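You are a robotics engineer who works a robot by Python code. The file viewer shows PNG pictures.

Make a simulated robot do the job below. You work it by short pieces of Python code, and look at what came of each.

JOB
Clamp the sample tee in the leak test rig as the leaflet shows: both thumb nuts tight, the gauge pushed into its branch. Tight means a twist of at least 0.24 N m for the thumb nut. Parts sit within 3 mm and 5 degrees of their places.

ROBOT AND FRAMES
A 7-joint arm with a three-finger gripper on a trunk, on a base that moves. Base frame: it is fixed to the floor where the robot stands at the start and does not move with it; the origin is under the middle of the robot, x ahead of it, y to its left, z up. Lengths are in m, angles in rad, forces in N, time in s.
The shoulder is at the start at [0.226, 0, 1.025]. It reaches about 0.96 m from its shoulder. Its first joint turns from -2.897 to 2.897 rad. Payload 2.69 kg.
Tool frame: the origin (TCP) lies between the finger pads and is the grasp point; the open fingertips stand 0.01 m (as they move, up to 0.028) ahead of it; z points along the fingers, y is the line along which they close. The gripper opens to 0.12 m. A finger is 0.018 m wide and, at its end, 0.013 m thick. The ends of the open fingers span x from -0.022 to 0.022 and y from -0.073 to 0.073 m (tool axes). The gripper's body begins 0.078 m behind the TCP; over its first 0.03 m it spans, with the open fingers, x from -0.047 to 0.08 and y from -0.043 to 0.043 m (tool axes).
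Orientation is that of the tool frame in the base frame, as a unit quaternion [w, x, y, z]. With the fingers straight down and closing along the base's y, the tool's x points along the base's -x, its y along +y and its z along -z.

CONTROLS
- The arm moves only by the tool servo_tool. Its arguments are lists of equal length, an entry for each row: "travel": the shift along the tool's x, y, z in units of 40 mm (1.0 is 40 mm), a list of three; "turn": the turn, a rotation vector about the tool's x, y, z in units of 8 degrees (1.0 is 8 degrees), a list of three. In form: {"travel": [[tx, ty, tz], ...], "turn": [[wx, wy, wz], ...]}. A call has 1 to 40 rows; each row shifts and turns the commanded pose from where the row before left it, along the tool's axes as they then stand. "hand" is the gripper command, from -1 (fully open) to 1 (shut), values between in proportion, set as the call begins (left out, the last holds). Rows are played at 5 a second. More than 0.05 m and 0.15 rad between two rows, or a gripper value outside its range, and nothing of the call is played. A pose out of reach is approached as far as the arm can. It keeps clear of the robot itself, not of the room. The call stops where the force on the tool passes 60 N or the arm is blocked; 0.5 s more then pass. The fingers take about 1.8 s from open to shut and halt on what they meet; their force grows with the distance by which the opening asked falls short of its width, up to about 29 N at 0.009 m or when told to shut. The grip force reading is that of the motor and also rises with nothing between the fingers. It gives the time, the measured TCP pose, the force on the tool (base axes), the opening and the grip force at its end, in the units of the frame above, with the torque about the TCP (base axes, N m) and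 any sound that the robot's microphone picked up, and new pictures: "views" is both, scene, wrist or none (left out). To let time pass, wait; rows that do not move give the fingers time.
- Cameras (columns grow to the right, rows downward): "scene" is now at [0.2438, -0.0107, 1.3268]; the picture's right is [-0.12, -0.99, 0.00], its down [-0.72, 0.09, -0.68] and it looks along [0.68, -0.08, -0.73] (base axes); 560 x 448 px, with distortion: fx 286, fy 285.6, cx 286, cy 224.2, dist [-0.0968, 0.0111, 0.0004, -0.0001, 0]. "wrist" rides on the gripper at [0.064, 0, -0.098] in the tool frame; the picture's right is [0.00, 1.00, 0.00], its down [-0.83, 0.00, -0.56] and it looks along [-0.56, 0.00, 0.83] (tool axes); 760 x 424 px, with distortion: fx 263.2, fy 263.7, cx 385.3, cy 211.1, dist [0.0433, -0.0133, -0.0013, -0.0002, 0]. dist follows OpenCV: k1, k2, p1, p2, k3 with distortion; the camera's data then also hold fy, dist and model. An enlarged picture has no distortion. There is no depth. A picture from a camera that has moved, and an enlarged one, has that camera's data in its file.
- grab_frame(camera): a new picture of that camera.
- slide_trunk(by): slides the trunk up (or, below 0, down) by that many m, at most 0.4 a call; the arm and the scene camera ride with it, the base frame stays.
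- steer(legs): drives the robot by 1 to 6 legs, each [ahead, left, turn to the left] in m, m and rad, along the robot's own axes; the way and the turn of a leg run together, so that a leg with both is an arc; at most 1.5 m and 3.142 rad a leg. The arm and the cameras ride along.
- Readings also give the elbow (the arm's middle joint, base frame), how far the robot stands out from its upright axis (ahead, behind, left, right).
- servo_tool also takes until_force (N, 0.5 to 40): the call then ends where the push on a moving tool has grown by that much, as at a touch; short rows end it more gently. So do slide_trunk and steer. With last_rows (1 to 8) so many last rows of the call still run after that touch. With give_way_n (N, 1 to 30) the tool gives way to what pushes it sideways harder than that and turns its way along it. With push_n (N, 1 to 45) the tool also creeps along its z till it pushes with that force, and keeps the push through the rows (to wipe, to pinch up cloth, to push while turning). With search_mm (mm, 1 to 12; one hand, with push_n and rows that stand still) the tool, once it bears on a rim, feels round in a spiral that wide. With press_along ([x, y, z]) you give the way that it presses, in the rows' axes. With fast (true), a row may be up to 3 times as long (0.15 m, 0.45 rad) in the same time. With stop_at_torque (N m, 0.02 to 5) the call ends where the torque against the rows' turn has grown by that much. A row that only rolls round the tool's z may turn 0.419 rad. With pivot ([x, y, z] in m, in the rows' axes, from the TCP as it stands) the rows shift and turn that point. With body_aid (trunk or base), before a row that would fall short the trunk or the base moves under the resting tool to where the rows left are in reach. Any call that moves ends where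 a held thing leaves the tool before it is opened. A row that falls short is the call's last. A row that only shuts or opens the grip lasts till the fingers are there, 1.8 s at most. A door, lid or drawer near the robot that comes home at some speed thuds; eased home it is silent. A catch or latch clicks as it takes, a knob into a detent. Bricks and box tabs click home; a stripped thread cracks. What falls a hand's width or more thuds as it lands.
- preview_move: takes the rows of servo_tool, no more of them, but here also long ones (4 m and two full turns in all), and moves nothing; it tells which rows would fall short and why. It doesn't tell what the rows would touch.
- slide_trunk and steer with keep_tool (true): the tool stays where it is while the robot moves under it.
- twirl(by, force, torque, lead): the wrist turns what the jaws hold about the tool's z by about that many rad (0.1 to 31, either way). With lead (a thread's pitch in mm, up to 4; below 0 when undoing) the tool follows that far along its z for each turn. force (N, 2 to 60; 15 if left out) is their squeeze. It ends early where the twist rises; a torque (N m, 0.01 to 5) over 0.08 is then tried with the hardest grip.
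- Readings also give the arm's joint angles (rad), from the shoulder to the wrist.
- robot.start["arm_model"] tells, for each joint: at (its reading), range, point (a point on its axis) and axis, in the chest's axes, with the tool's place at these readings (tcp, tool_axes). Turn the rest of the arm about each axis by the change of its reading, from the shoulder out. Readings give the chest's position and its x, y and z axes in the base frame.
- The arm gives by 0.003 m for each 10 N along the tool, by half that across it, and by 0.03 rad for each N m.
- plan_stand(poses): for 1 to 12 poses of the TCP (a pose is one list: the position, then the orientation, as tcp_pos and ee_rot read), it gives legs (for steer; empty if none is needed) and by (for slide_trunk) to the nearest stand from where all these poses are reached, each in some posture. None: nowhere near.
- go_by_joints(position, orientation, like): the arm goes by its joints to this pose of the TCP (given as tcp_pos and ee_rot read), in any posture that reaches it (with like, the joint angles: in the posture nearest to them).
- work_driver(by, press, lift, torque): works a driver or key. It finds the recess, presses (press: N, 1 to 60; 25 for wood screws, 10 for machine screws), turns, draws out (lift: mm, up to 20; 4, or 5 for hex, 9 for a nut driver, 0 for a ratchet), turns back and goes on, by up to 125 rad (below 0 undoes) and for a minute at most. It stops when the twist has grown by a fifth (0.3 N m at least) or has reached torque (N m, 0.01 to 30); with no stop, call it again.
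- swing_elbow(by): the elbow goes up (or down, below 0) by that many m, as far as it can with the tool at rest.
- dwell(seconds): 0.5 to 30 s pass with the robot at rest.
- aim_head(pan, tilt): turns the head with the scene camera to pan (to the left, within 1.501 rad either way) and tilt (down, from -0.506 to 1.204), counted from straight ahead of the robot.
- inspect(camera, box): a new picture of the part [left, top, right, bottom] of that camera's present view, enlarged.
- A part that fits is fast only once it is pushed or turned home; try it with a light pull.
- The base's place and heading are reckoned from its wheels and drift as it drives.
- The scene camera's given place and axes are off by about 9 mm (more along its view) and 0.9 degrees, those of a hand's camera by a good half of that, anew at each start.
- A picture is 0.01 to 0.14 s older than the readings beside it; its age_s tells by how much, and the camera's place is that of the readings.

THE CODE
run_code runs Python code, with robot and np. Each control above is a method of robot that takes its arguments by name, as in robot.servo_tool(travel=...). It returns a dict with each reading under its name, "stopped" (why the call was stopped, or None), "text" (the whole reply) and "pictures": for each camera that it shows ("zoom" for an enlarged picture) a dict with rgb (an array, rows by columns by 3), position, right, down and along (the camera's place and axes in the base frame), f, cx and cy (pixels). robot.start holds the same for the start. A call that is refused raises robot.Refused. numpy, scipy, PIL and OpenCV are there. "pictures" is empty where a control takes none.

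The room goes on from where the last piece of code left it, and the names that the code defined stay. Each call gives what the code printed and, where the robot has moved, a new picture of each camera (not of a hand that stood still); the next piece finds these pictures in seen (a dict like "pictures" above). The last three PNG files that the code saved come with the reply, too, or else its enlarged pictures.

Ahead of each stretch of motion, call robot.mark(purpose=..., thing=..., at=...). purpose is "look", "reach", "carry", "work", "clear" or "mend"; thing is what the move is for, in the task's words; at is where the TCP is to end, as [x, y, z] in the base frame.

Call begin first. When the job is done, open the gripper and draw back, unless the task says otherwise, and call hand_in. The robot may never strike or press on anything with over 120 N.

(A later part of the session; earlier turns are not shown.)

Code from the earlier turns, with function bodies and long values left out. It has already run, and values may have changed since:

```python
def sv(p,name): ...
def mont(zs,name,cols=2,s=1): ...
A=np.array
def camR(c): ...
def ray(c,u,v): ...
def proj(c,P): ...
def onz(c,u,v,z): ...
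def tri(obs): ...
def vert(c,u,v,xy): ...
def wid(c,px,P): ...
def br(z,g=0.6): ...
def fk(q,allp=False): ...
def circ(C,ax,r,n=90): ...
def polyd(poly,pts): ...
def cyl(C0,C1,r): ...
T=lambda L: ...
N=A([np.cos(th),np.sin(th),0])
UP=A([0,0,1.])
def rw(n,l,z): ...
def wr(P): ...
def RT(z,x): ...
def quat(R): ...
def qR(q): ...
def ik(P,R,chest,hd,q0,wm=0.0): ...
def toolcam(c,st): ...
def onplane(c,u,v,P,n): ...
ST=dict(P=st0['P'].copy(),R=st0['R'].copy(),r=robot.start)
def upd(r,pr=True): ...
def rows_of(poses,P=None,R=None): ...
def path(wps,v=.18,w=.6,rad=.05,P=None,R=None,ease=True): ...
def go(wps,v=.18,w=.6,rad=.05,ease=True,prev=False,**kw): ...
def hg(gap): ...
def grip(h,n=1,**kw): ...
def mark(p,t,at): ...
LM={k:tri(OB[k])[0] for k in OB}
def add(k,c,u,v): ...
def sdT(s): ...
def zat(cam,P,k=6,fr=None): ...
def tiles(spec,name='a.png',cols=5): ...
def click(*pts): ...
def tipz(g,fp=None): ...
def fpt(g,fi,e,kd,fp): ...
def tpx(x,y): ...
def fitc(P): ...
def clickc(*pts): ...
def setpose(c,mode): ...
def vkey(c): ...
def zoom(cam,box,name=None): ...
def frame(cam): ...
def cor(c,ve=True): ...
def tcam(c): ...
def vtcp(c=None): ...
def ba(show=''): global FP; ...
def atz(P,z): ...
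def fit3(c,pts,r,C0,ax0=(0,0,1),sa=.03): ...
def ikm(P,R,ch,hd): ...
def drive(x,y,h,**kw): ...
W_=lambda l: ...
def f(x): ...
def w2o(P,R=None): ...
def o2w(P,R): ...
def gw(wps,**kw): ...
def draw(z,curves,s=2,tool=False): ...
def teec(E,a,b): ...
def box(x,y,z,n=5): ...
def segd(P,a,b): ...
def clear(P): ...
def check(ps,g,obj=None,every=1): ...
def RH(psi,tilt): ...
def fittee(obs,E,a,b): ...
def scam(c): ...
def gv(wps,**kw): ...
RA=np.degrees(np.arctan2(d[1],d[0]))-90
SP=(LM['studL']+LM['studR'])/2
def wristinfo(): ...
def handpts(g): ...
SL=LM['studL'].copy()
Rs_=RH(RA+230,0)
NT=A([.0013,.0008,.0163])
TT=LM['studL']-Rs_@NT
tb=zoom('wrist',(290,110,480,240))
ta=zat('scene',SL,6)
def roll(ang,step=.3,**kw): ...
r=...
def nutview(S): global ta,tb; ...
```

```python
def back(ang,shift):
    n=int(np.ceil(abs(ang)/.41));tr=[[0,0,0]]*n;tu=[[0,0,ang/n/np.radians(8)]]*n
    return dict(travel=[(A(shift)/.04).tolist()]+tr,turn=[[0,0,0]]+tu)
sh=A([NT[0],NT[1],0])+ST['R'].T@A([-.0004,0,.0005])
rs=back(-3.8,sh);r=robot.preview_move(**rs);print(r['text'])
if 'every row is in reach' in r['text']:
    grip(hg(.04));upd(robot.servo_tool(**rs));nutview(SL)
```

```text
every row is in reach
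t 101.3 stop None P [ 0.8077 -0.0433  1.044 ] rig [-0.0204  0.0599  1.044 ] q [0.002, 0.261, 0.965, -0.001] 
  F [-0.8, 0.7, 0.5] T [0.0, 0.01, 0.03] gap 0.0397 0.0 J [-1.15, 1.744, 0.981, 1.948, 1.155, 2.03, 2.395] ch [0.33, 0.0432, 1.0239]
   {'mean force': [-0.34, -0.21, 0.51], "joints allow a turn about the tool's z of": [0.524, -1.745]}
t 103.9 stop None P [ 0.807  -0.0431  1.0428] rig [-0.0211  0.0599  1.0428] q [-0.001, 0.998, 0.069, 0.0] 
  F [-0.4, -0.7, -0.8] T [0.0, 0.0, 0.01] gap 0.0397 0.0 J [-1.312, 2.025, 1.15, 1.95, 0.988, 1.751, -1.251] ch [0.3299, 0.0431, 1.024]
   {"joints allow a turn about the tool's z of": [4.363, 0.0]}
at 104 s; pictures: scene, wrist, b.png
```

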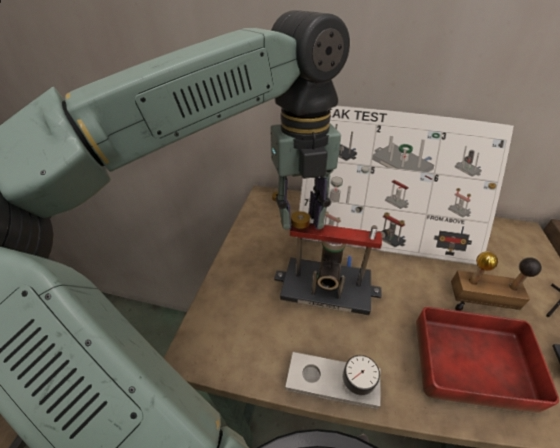

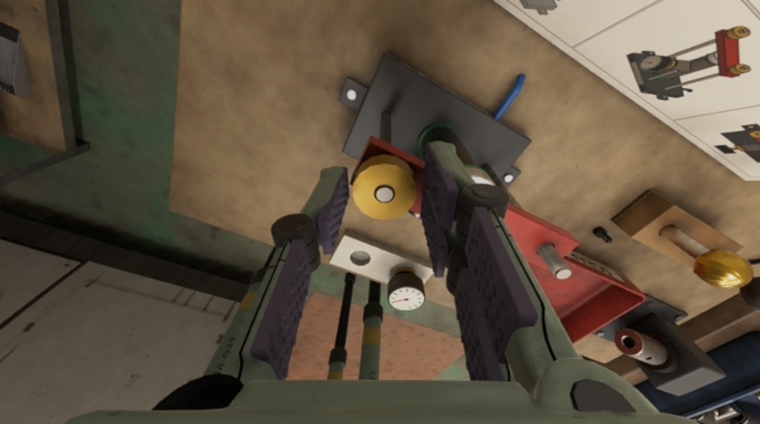

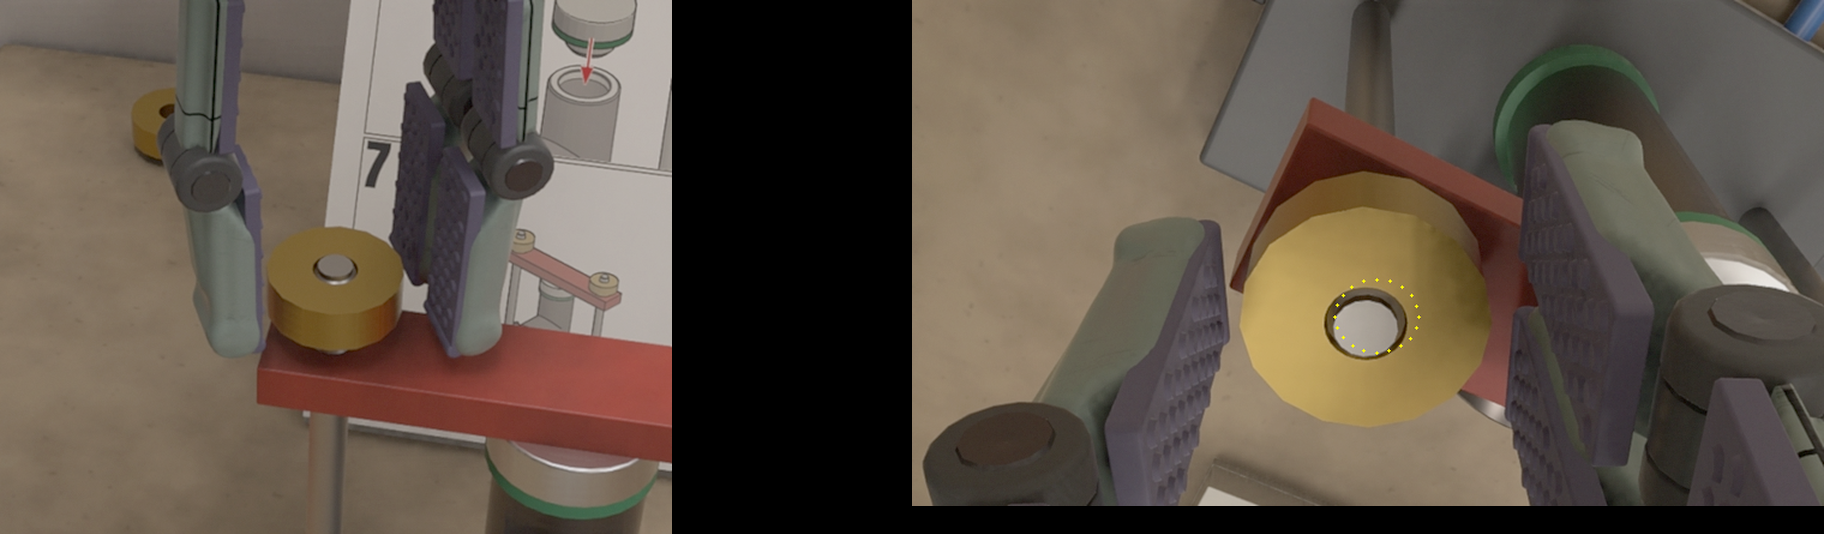

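```python
r=upd(robot.twirl(by=16,force=15,lead=1.5));print(r['text']);nutview(SL)
```

```text
t 163.8 stop None P [ 0.8084 -0.0423  1.0358] rig [-0.0201  0.0611  1.0358] q [-0.003, -0.563, 0.826, 0.003] 
  F [-0.4, 0.7, -0.3] T [0.0, 0.0, -0.05] gap 0.0679 0.1 J [-1.162, 1.752, 1.007, 1.953, 1.15, 2.007, 0.684] ch [0.3291, 0.0428, 1.023]
   {'mean force': [-0.07, -0.28, 0.22], 'fingers rolled': 14.661, 'strokes': 7}
t: 163.8
tcp_pos: [0.8084, -0.0423, 1.0358]
ee_rot: [-0.003, -0.563, 0.826, 0.003]
ft_force: [-0.4, 0.7, -0.3]
mean force: [-0.07, -0.28, 0.22]
ft_torque: [0.0, 0.0, -0.05]
finger_gap: 0.0679
gripper_force: 0.1
joint angles: [-1.162, 1.752, 1.007, 1.953, 1.15, 2.007, 0.684]
elbow: [0.6816, 0.2546, 1.1063]
trunk travel left (down, up): [-0.6, 0.013]
robot x, y, heading: [0.2115, 0.0829, -0.321]
stands out: [0.662, 0.306, 0.38, 0.306]
chest position: [0.3291, 0.0428, 1.023]
chest axes: [[0.9481, -0.3178, 0.0], [0.3178, 0.9481, 0.0], [0.0, 0.0, 1.0]]
head pan, tilt: [0.199, 0.721]
fingers rolled: 14.661
strokes: 7
at 164 s; pictures: scene, wrist, b.png
```

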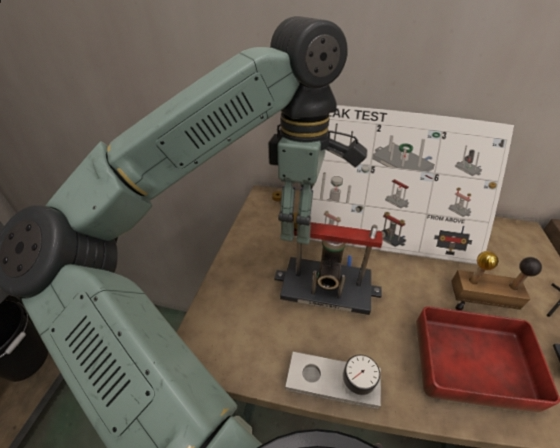

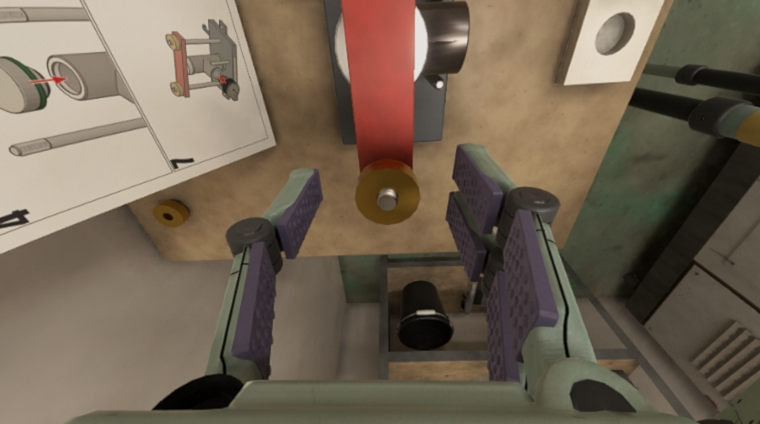

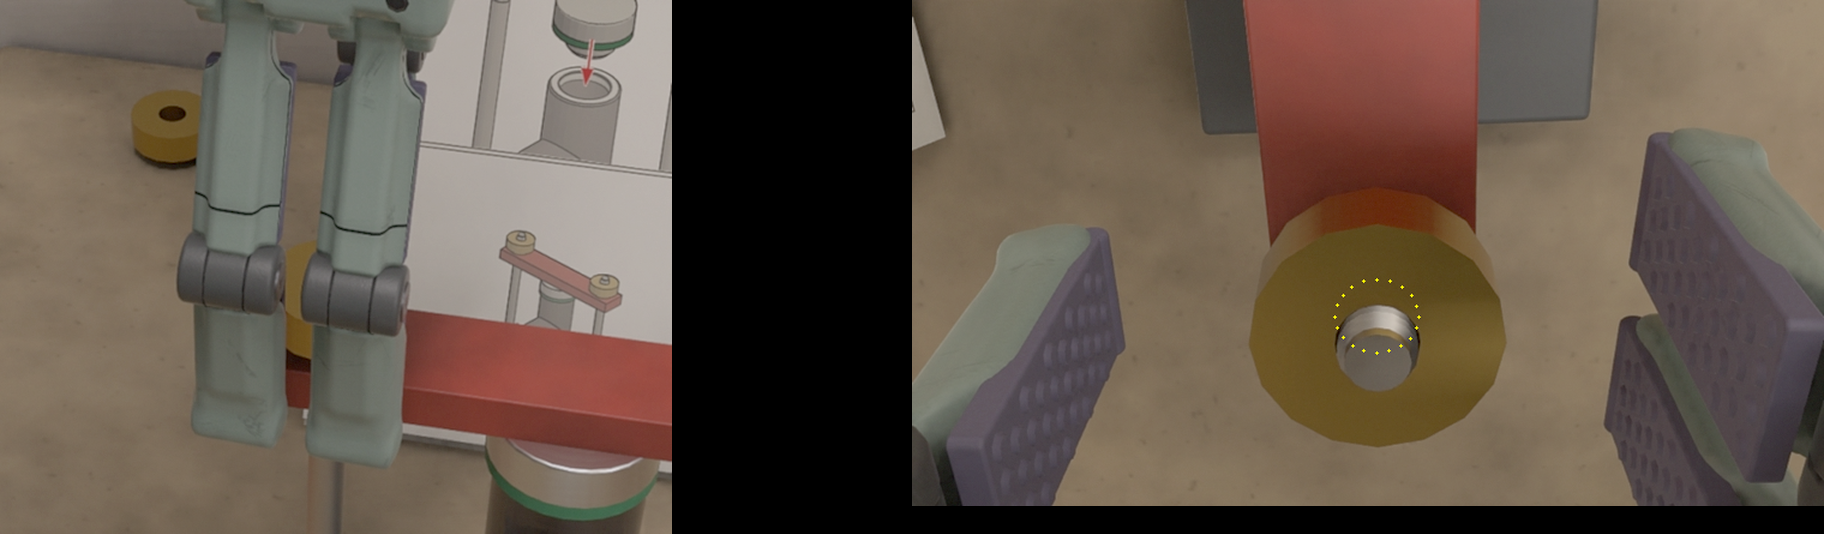

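```python
def studtool(u,v,S):
    zz=vtcp()[0][2]-S[2];return onz(tcam(tb),(u-912)/1.2,v/1.2,zz)
s_=studtool(1378,362,SL);print(s_,vert(tcam(tb),(1377.5-912)/1.2,343/1.2,s_))
def rollto(ang,dP,**kw):
    # turn about the tool's z with open fingers, after a small shift
    Rv=RT(-UP,ST['R'][:,0]);rs=rows_of([(ST['P']+dP,Rv)]);n=int(np.ceil(abs(ang)/.41))
    rs['travel']+=[[0,0,0]]*n;rs['turn']+=[[0,0,ang/n/np.radians(8)]]*n;return upd(robot.servo_tool(**rs,**kw))
rollto(-1.8,ST['R']@A([s_[0],s_[1],0])+.003*UP,hand=hg(.04))
nutview(SL)
zb0=zat('scene',atz(SP,1.0),4.5);mont([br(zb0)],'a.png',1,1.5)
```

```text
[-0.0003  0.001   0.0079] [-0.0003  0.0009  0.0124]
t 165.4 stop None P [ 0.8068 -0.0415  1.0384] rig [-0.0218  0.0613  1.0384] q [-0.002, 0.997, -0.072, 0.0] 
  F [-0.1, 0.3, -0.2] T [0.0, 0.0, 0.01] gap 0.0401 0.0 J [-1.318, 2.025, 1.161, 1.96, 0.991, 1.74, -0.969] ch [0.331, 0.044, 1.0241]
   {"joints allow a turn about the tool's z of": [4.014, 0.0]}
at 165 s; pictures: scene, wrist, b.png, a.png
```

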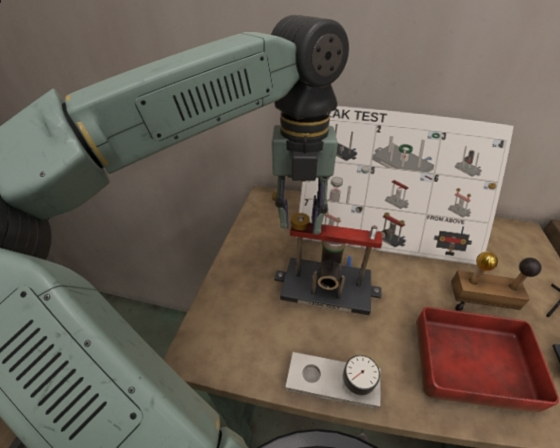

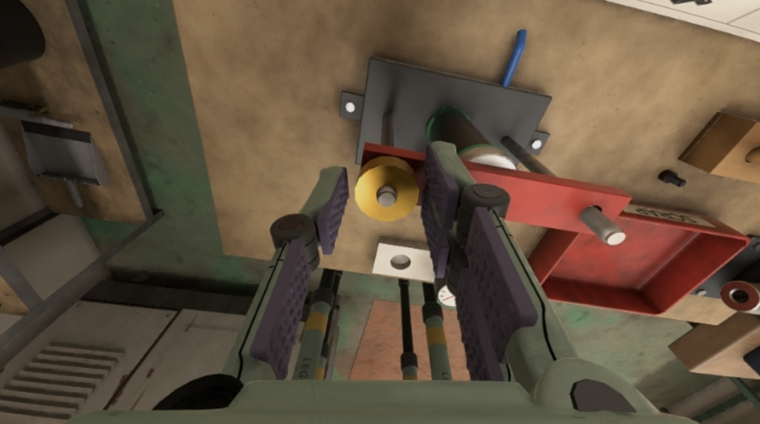

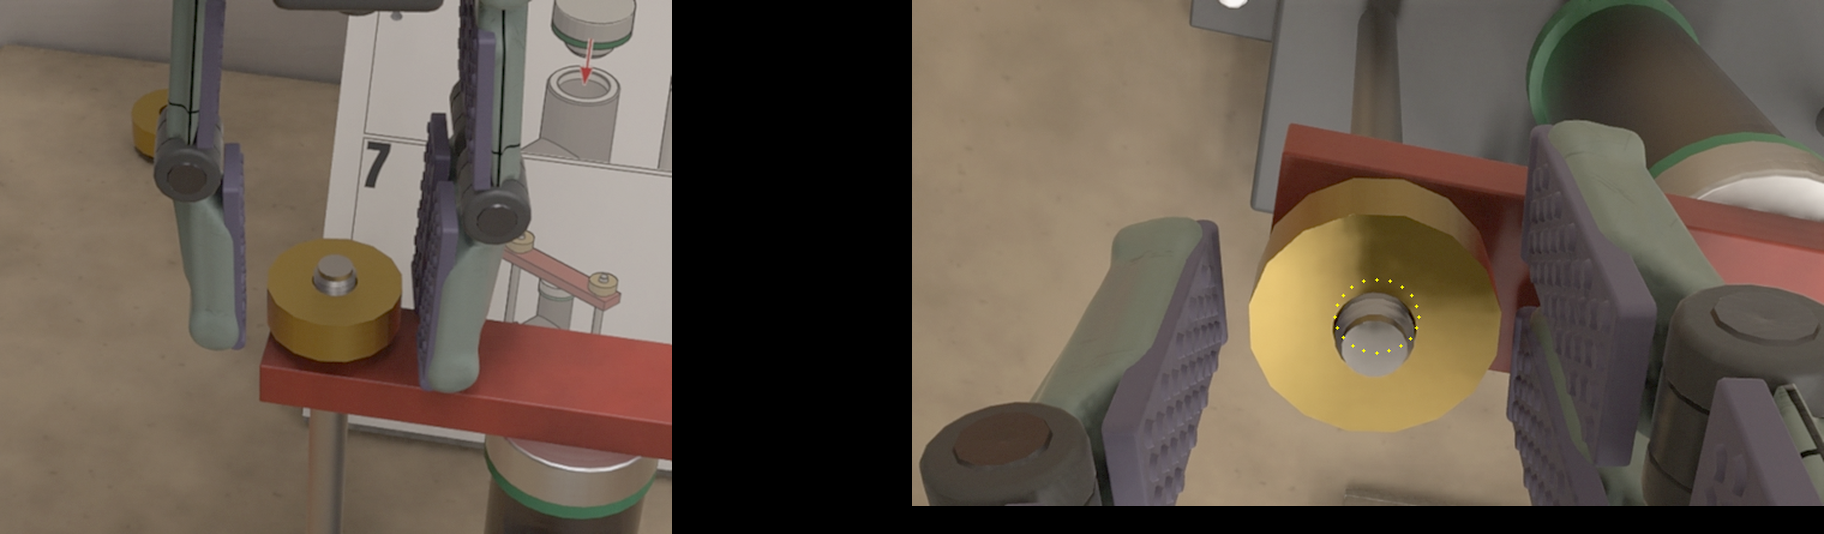

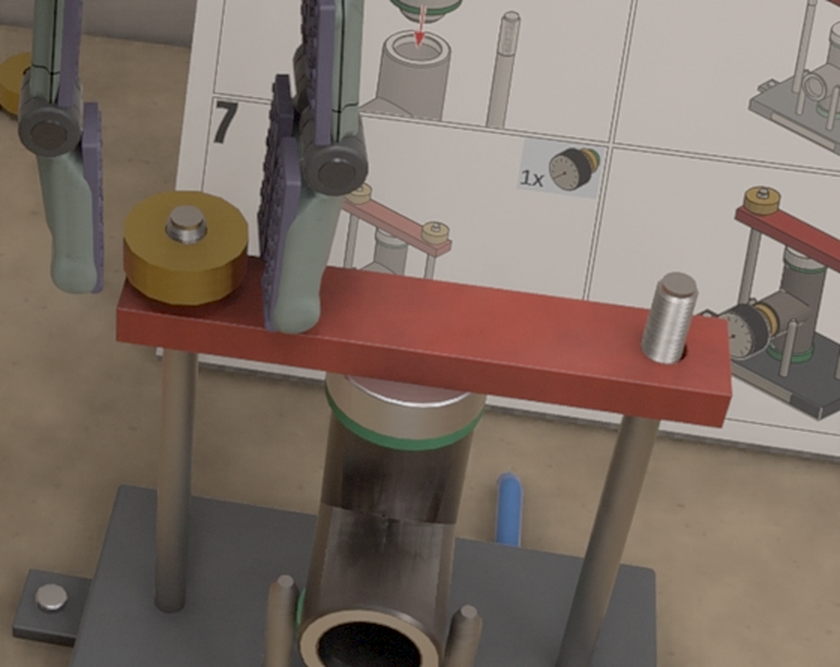

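```python
grip(1,1)
PV=[0,.0008,.016]
r=roll(3.4,.148,pivot=PV,stop_at_torque=.14)
nutview(SL);zb1=zat('scene',atz(SP,1.0),4.5);mont([br(zb1)],'a.png',1,1.5)
```

```text
t 166.2 stop None P [ 0.8068 -0.0418  1.0384] rig [-0.0217  0.061   1.0384] q [-0.002, 0.997, -0.072, 0.0] 
  F [-1.0, -1.3, -0.1] T [-0.02, 0.01, 0.04] gap 0.0303 29.0 J [-1.318, 2.025, 1.161, 1.96, 0.991, 1.74, -0.969] ch [0.3311, 0.0439, 1.024]
   {'mean force': [-0.15, -0.15, -0.05], "joints allow a turn about the tool's z of": [4.014, 0.0]}
t 171.2 stop None P [ 0.8062 -0.0417  1.0372] rig [-0.0223  0.0609  1.0372] q [-0.001, 0.202, 0.979, 0.0] 
  F [-1.0, 3.7, 0.2] T [0.0, 0.03, 0.02] gap 0.0303 28.9 J [-1.258, 1.911, 1.098, 1.958, 1.059, 1.845, 2.37] ch [0.3295, 0.0426, 1.023]
   {"joints allow a turn about the tool's z of": [0.698, -0.524]}
at 171 s; pictures: scene, wrist, b.png, a.png
```

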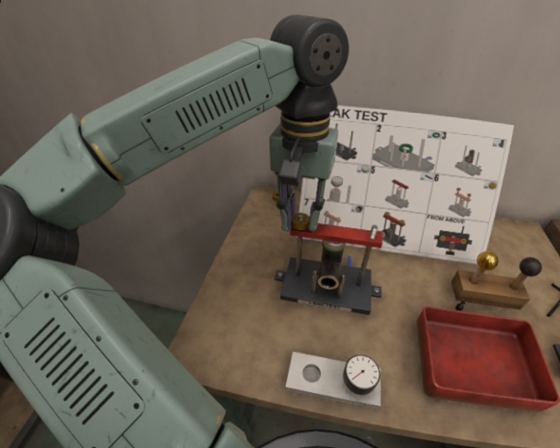

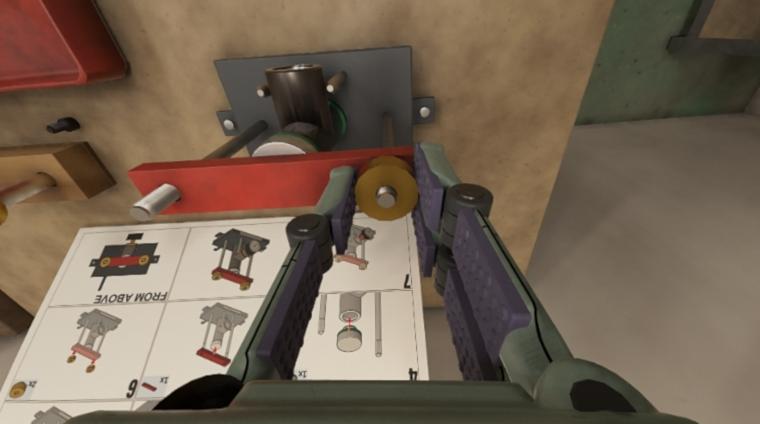

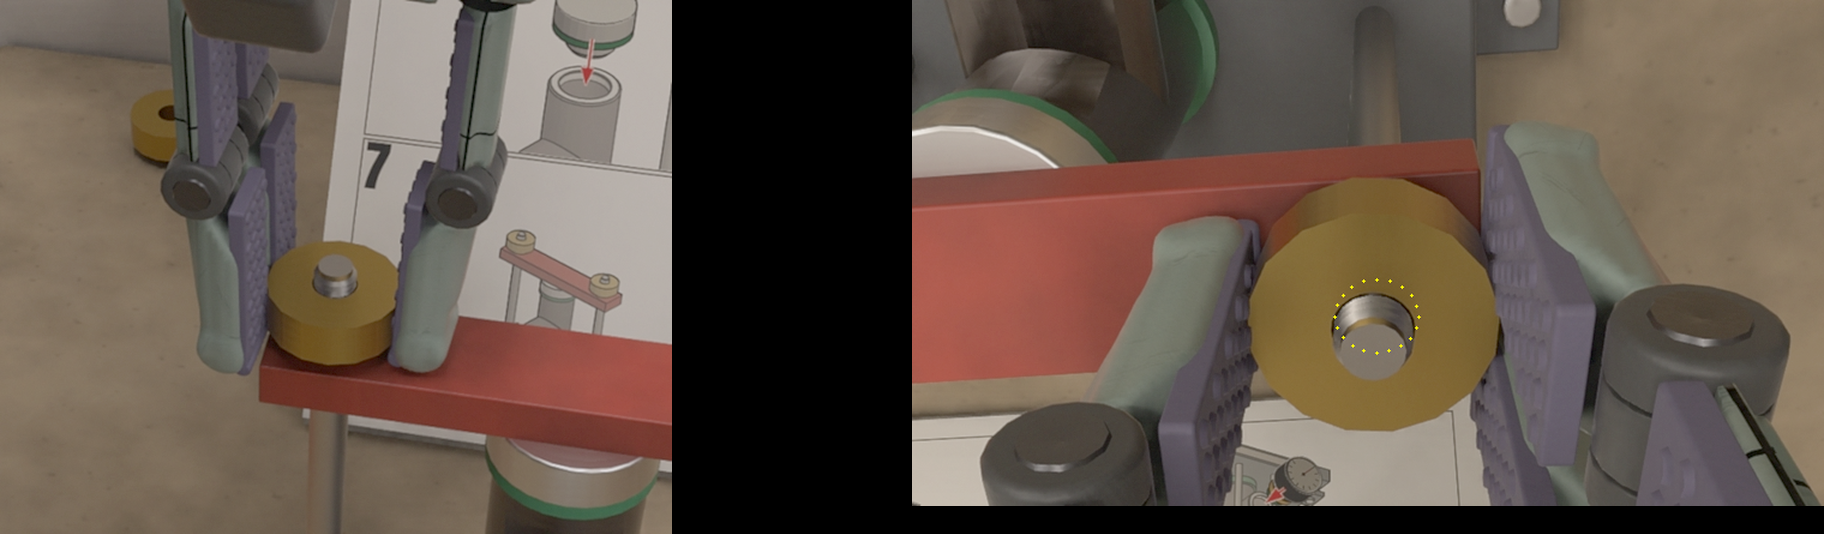

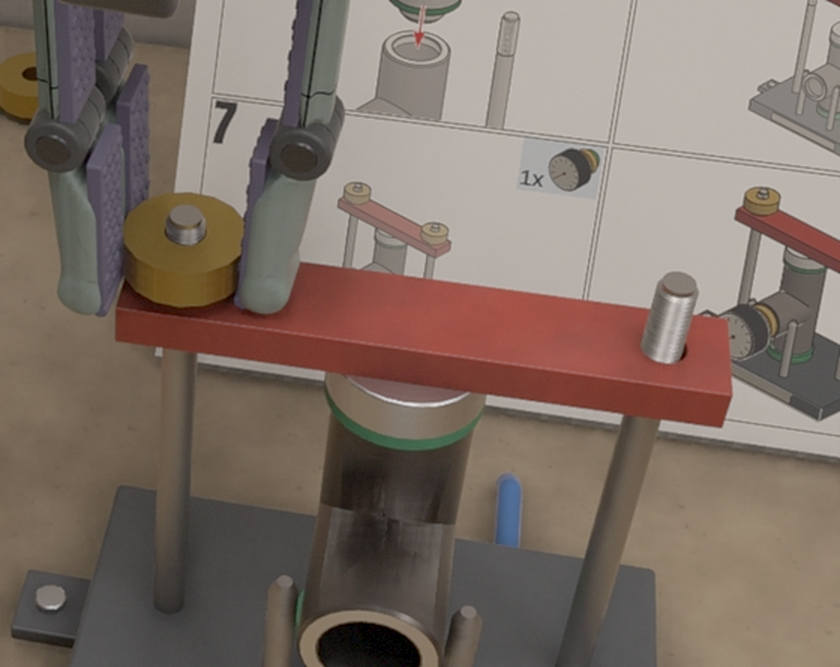

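```python
def stroke(ang=3.6,tq=.14,dz=-.0004,step=.148):
    F=A(ST['r']['ft_force']);dP=ST['R']@A([0,.0004,0])+A([F[0],F[1],0])*.00008+dz*UP
    grip(hg(.04));rollto(-ang,dP);grip(1,1)
    return roll(ang,step,pivot=[0,.0004,.016],stop_at_torque=tq)
r=stroke()
nutview(SL);zb1=zat('scene',atz(SP,1.0),4.5);mont([br(zb1)],'a.png',1,1.5)
```

```text
t 171.8 stop None P [ 0.8078 -0.0426  1.0374] rig [-0.0205  0.0606  1.0374] q [0.0, 0.199, 0.98, 0.0] 
  F [0.3, 0.4, 0.9] T [-0.01, -0.04, -0.01] gap 0.0407 0.0 J [-1.258, 1.913, 1.096, 1.96, 1.058, 1.845, 2.363] ch [0.3296, 0.0425, 1.0231]
   {'mean force': [0.03, 1.21, -0.69], "joints allow a turn about the tool's z of": [0.698, -0.524]}
t 174.3 stop None P [ 0.8078 -0.0426  1.0374] rig [-0.0205  0.0606  1.0374] q [-0.002, 1.0, 0.031, 0.003] 
  F [-0.6, -0.7, 0.7] T [-0.01, -0.04, -0.03] gap 0.0407 0.0 J [-1.307, 2.012, 1.152, 1.962, 1.002, 1.752, -1.183] ch [0.3294, 0.0425, 1.0233]
   {"joints allow a turn about the tool's z of": [4.189, 0.0]}
t 175.0 stop None P [ 0.8071 -0.0416  1.0383] rig [-0.0215  0.0613  1.0383] q [-0.003, 1.0, 0.031, 0.002] 
  F [-0.8, 3.6, 0.5] T [0.07, 0.04, -0.02] gap 0.0303 27.1 J [-1.309, 2.012, 1.152, 1.962, 1.002, 1.754, -1.183] ch [0.3295, 0.0427, 1.0233]
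   {'mean force': [-0.11, 1.95, -0.11], "joints allow a turn about the tool's z of": [4.189, 0.0]}
t 180.5 stop None P [ 0.8072 -0.0439  1.0372] rig [-0.0207  0.0592  1.0372] q [0.001, 0.198, 0.98, 0.003] 
  F [0.0, 3.2, 0.7] T [-0.06, -0.02, 0.07] gap 0.0303 28.9 J [-1.25, 1.897, 1.093, 1.963, 1.072, 1.859, 2.349] ch [0.3301, 0.044, 1.0237]
   {"joints allow a turn about the tool's z of": [0.698, -0.698]}
at 180 s; pictures: scene, wrist, b.png, a.png
```

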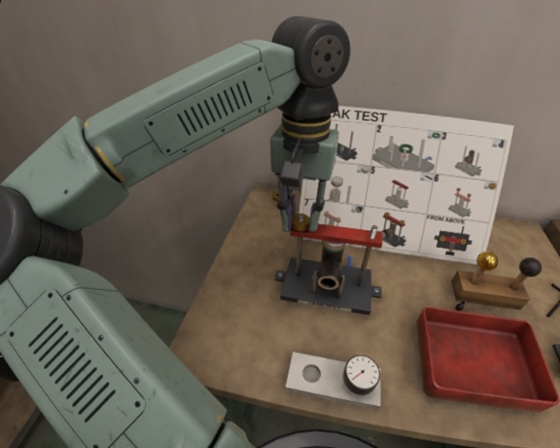

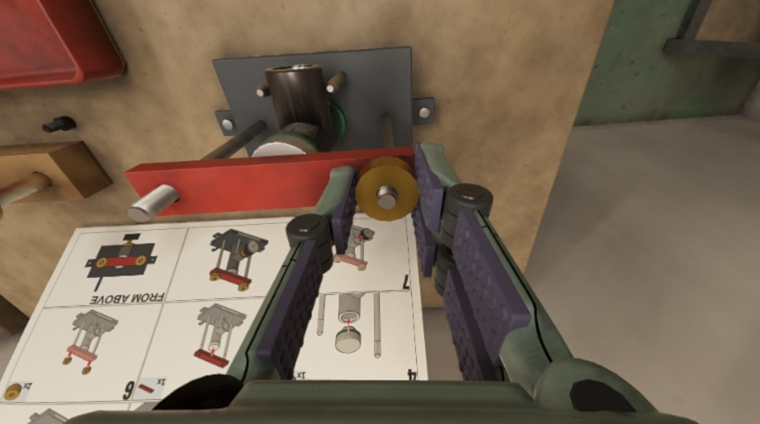

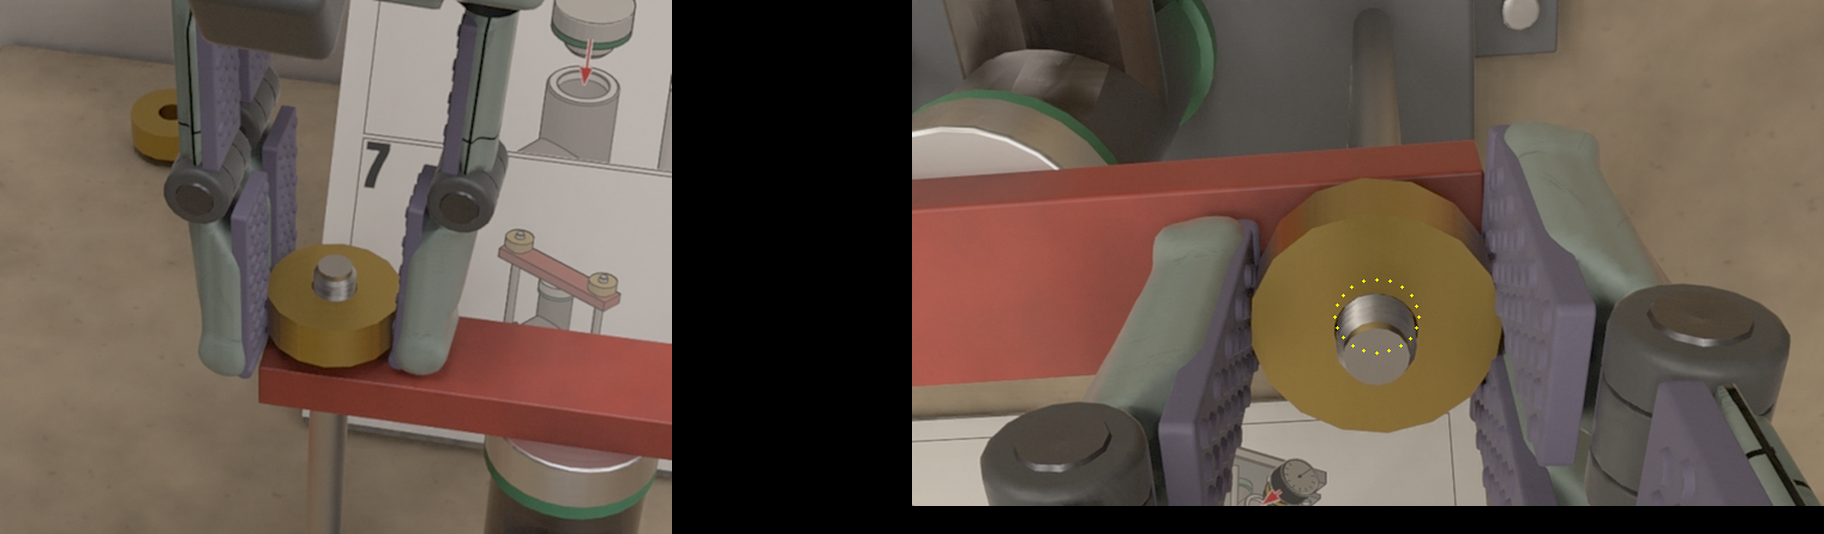

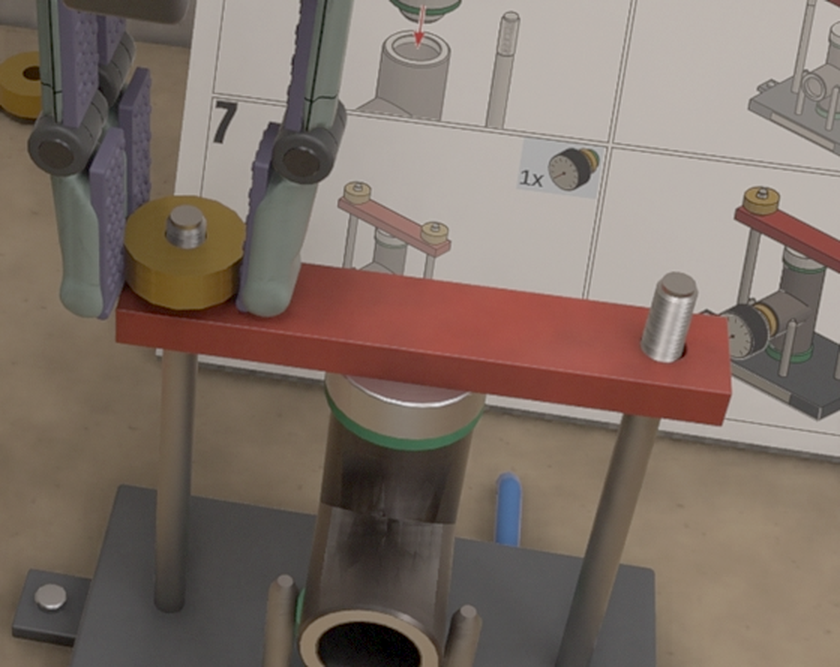

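```python
r=roll(.55,.08,pivot=[0,.0004,.016],stop_at_torque=.25)
zb1=zat('scene',atz(SP,1.0),4.5);mont([br(zb1)],'a.png',1,1.5)
```

```text
t 182.3 stop None P [ 0.8068 -0.0436  1.0371] rig [-0.0212  0.0593  1.0371] q [0.001, 0.457, 0.889, 0.002] 
  F [0.1, 3.2, -0.1] T [0.0, -0.01, 0.02] gap 0.0303 28.8 J [-1.232, 1.861, 1.07, 1.967, 1.093, 1.892, 2.88] ch [0.3302, 0.0439, 1.0241]
   {"joints allow a turn about the tool's z of": [0.175, -0.873]}
at 182 s; pictures: scene, wrist, a.png
```

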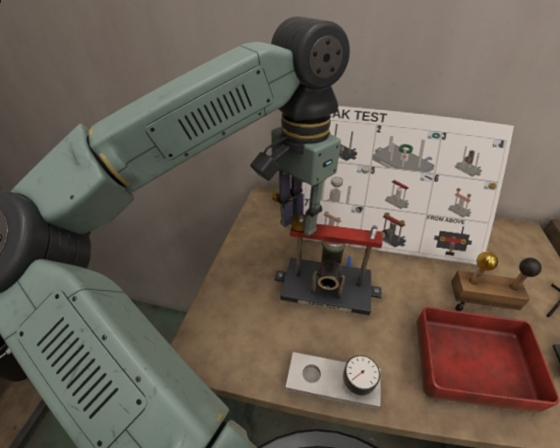

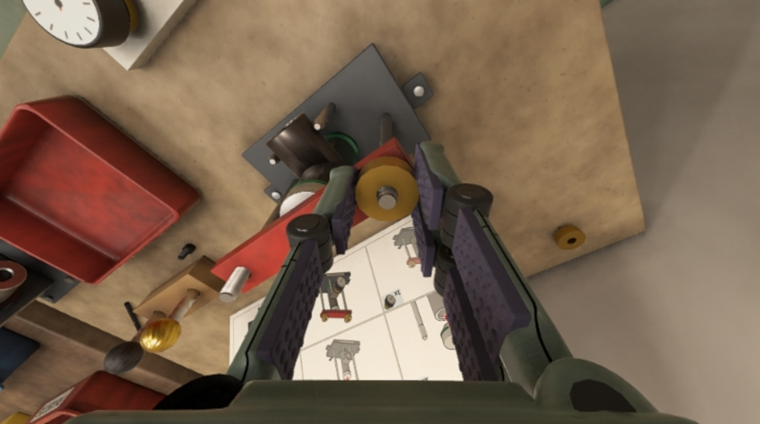

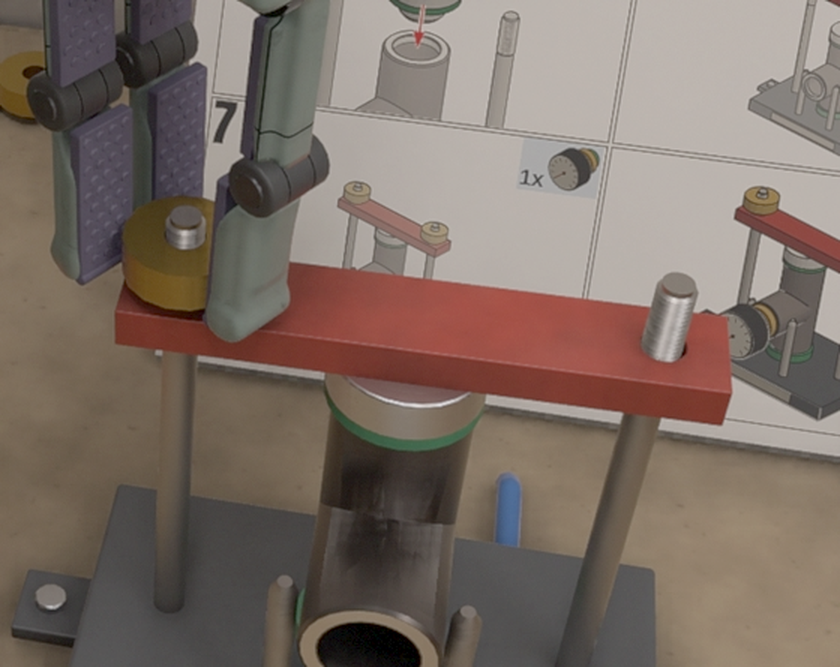

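```python
NF=LM['nutF'].copy();Rf=RH(RA+270,0);p0,R0_=o2w(ST['P'],ST['R']);ps0=np.degrees(np.arctan2(-R0_[1,0],-R0_[0,0]));print(ps0)
wp=[(atz(p0,1.066),RH(ps0+20,0)),(rw(-.005,.085,1.072),RH(30,0)),(rw(.04,.135,1.06),RH(110,0)),(rw(.09,.17,1.03),RH(185,0)),(rw(.15,.18,.985),Rf),(atz(NF-.018*N,.93),Rf)]
check(path([w2o(*w) for w in wp],rad=.02,w=.74),.043,None,4)
ps=path([w2o(*w) for w in wp],rad=.02,w=1.2);rs=rows_of(ps);print(len(ps),robot.preview_move(**rs)['text'])
```

```text
-54.30303354306678
0 [-0.022  0.06   1.042] [-1.25  1.91  1.09  1.96  1.06  1.85  2.85] 0.0 ('bar', -2) 
4 [-0.018  0.067  1.067] [-1.28  2.    1.1   1.89  1.    1.84  2.37] 0.0 ('studL', 17) 
8 [-0.009  0.079  1.07 ] [-1.28  2.    1.11  1.85  1.01  1.85  1.83] 0.0 ('studL', 20) 
12 [0.004 0.095 1.069] [-1.28  2.01  1.14  1.79  1.03  1.85  1.32] 0.0 ('studL', 23) 
16 [0.023 0.116 1.065] [-1.26  2.    1.19  1.73  1.07  1.84  0.81] 0.0 ('studL', 27) 
20 [0.042 0.136 1.058] [-1.24  1.99  1.24  1.66  1.1   1.84  0.3 ] 0.0 ('bar', 49) 
24 [0.064 0.152 1.046] [-1.21  1.98  1.29  1.58  1.14  1.82 -0.22] 0.0 ('bar', 64) 
28 [0.086 0.166 1.032] [-1.17  1.97  1.34  1.51  1.18  1.81 -0.74] 0.0 ('leaf', 69) 
32 [0.115 0.174 1.011] [-1.1   1.94  1.4   1.42  1.22  1.78 -1.27] 0.0 ('leaf', 53) 
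36 [0.145 0.178 0.989] [-1.03  1.91  1.46  1.32  1.26  1.75 -1.8 ] 0.0 ('leaf', 59) 
40 [0.218 0.165 0.93 ] [-0.8   1.83  1.58  1.04  1.35  1.69 -1.81] 0.0 ('leaf', 29) 
27 every row is in reach
at 182 s; pictures: scene, wrist
```

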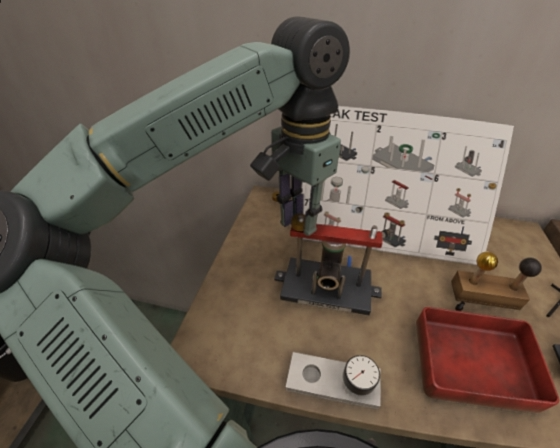

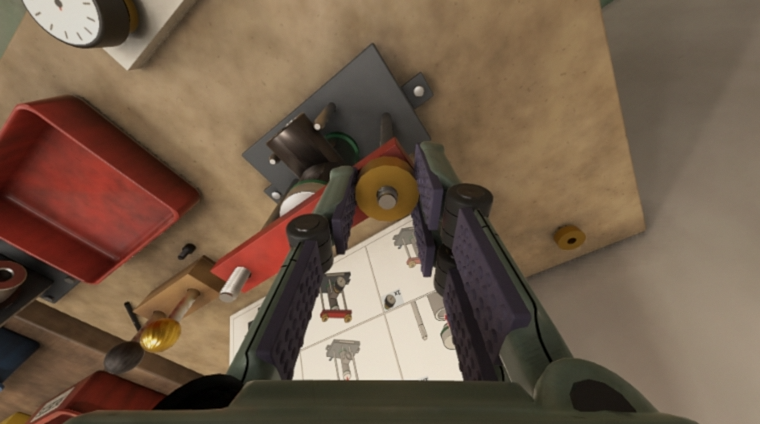

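```python
mark('clear','first thumb nut',atz(ST['P'],1.066))
grip(hg(.043))
mark('reach','second thumb nut',w2o(atz(NF,.892)))
ps=path([w2o(*w) for w in wp],rad=.02,w=.745,v=.2);print(len(ps))
if len(ps)>40:ps=path([w2o(*w) for w in wp],rad=.02,w=.745,v=.16,ease=False)
upd(robot.servo_tool(**rows_of(ps)))
tiles({'wrist':'nutF:200 leafBL:130 scrL:130','scene':'nutF studR'},cols=5)
ta=zat('scene',atz(NF,.99),2.8);mont([br(ta)],'b.png',1,1.5)
```

```text
t 183.1 stop None P [ 0.8066 -0.043   1.0379] rig [-0.0215  0.0598  1.0379] q [0.001, 0.457, 0.889, 0.002] 
  F [0.9, 0.1, -0.4] T [-0.01, 0.02, 0.01] gap 0.0431 0.1 J [-1.229, 1.862, 1.07, 1.965, 1.093, 1.894, 2.88] ch [0.3301, 0.0437, 1.0247]
   {'mean force': [0.02, 1.52, -1.3], "joints allow a turn about the tool's z of": [0.175, -0.873]}
40
t 191.6 stop None P [ 1.0678 -0.0241  0.9303] rig [0.2194 0.1623 0.9303] q [-0.001, 0.816, 0.578, -0.001] 
  F [-0.7, -0.4, -0.3] T [0.04, -0.02, -0.02] gap 0.0431 0.1 J [-0.796, 1.866, 1.653, 1.035, 1.272, 1.655, -1.796] ch [0.3282, 0.0437, 1.0223]
   {"joints allow a turn about the tool's z of": [4.712, -1.222]}
at 192 s; pictures: scene, wrist, a.png, b.png
```

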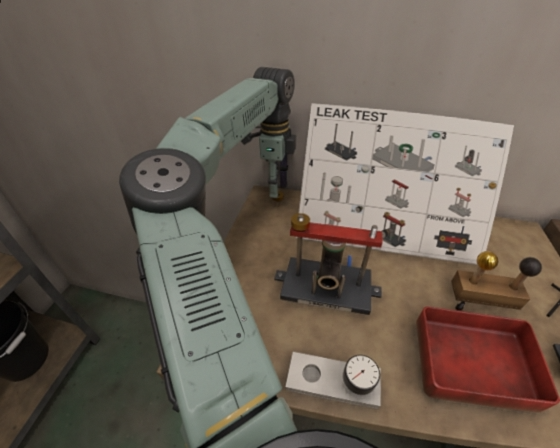

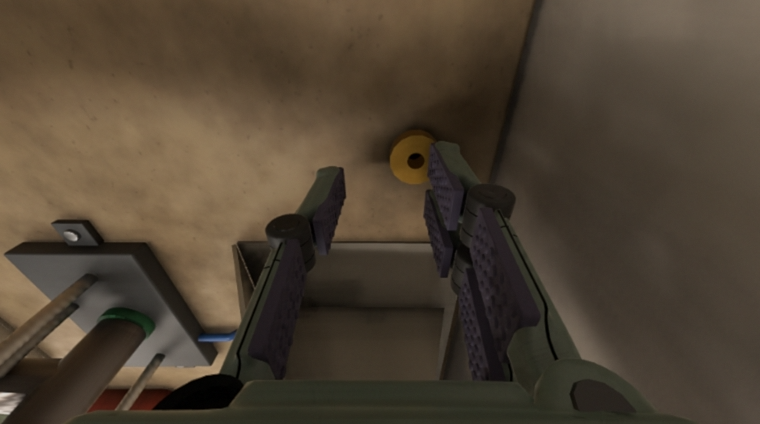

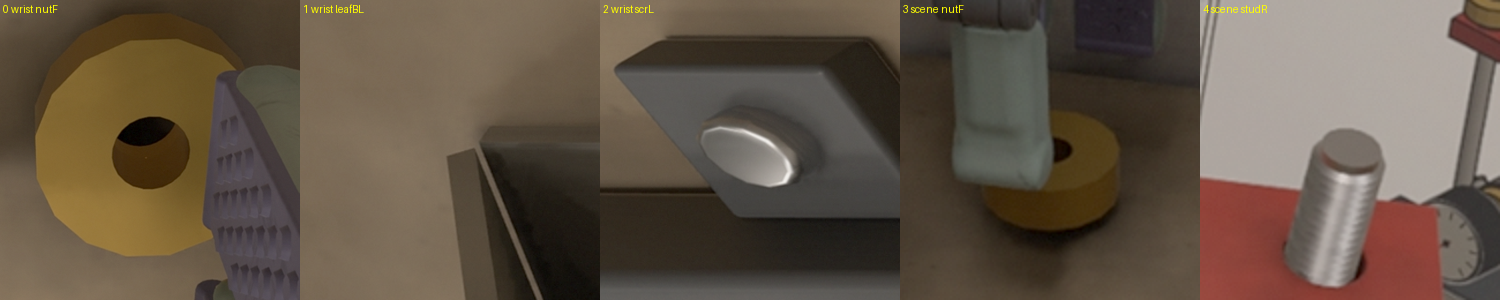

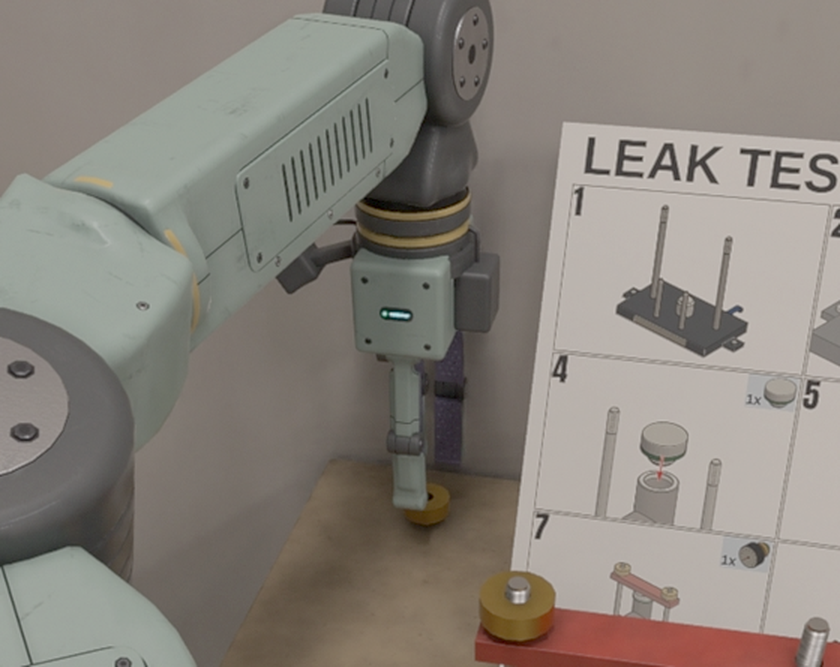

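```python
click((151,153),(447,155),(748,156),(1351,149));ba('nutF');NF=LM['nutF'].copy();TT=NF-.0007*N
r=gv([(atz(TT,.912),Rf),(atz(TT,.8918),Rf)],v=.025,rad=.003,until_force=6,ease=False)
if r['stopped'] is None:grip(1,2)
nutview(NF)
```

```text
cost 51.5 cal [[0.4, -1.7, -1.2, 0.9, -4.2, -1.9], [-3.6, 3.9, 3.0, -1.5, -1.8, -1.0]] 
sd [[-0.0, -2.0, 0.3], [-0.3, 1.1, 1.9]] ve max [0.5 1.1 1.  1.5 0.7 1.2]
nutF [0.2365 0.1648 0.8756] [0.6 0.6 0.7] [0.2 0.1 0.  0.1 0.1 0. ]
t 193.8 stop None P [ 1.085  -0.0292  0.8917] rig [0.2374 0.1631 0.8917] q [0.0, 0.816, 0.578, 0.0] 
  F [-0.4, -1.4, 0.9] T [0.01, 0.01, 0.0] gap 0.0431 0.0 J [-0.747, 1.808, 1.689, 0.965, 1.307, 1.611, -1.766] ch [0.3284, 0.0436, 1.0223]
   {"joints allow a turn about the tool's z of": [4.712, -1.222]}
t 195.0 stop None P [ 1.0849 -0.0292  0.8918] rig [0.2373 0.163  0.8918] q [0.0, 0.816, 0.578, 0.0] 
  F [0.0, 0.7, 0.1] T [-0.04, -0.01, 0.01] gap 0.0305 29.1 J [-0.747, 1.808, 1.689, 0.965, 1.307, 1.611, -1.766] ch [0.3283, 0.0436, 1.0223]
   {'mean force': [-0.12, -0.19, -0.21], "joints allow a turn about the tool's z of": [4.712, -1.222]}
at 195 s; pictures: scene, wrist, b.png
```

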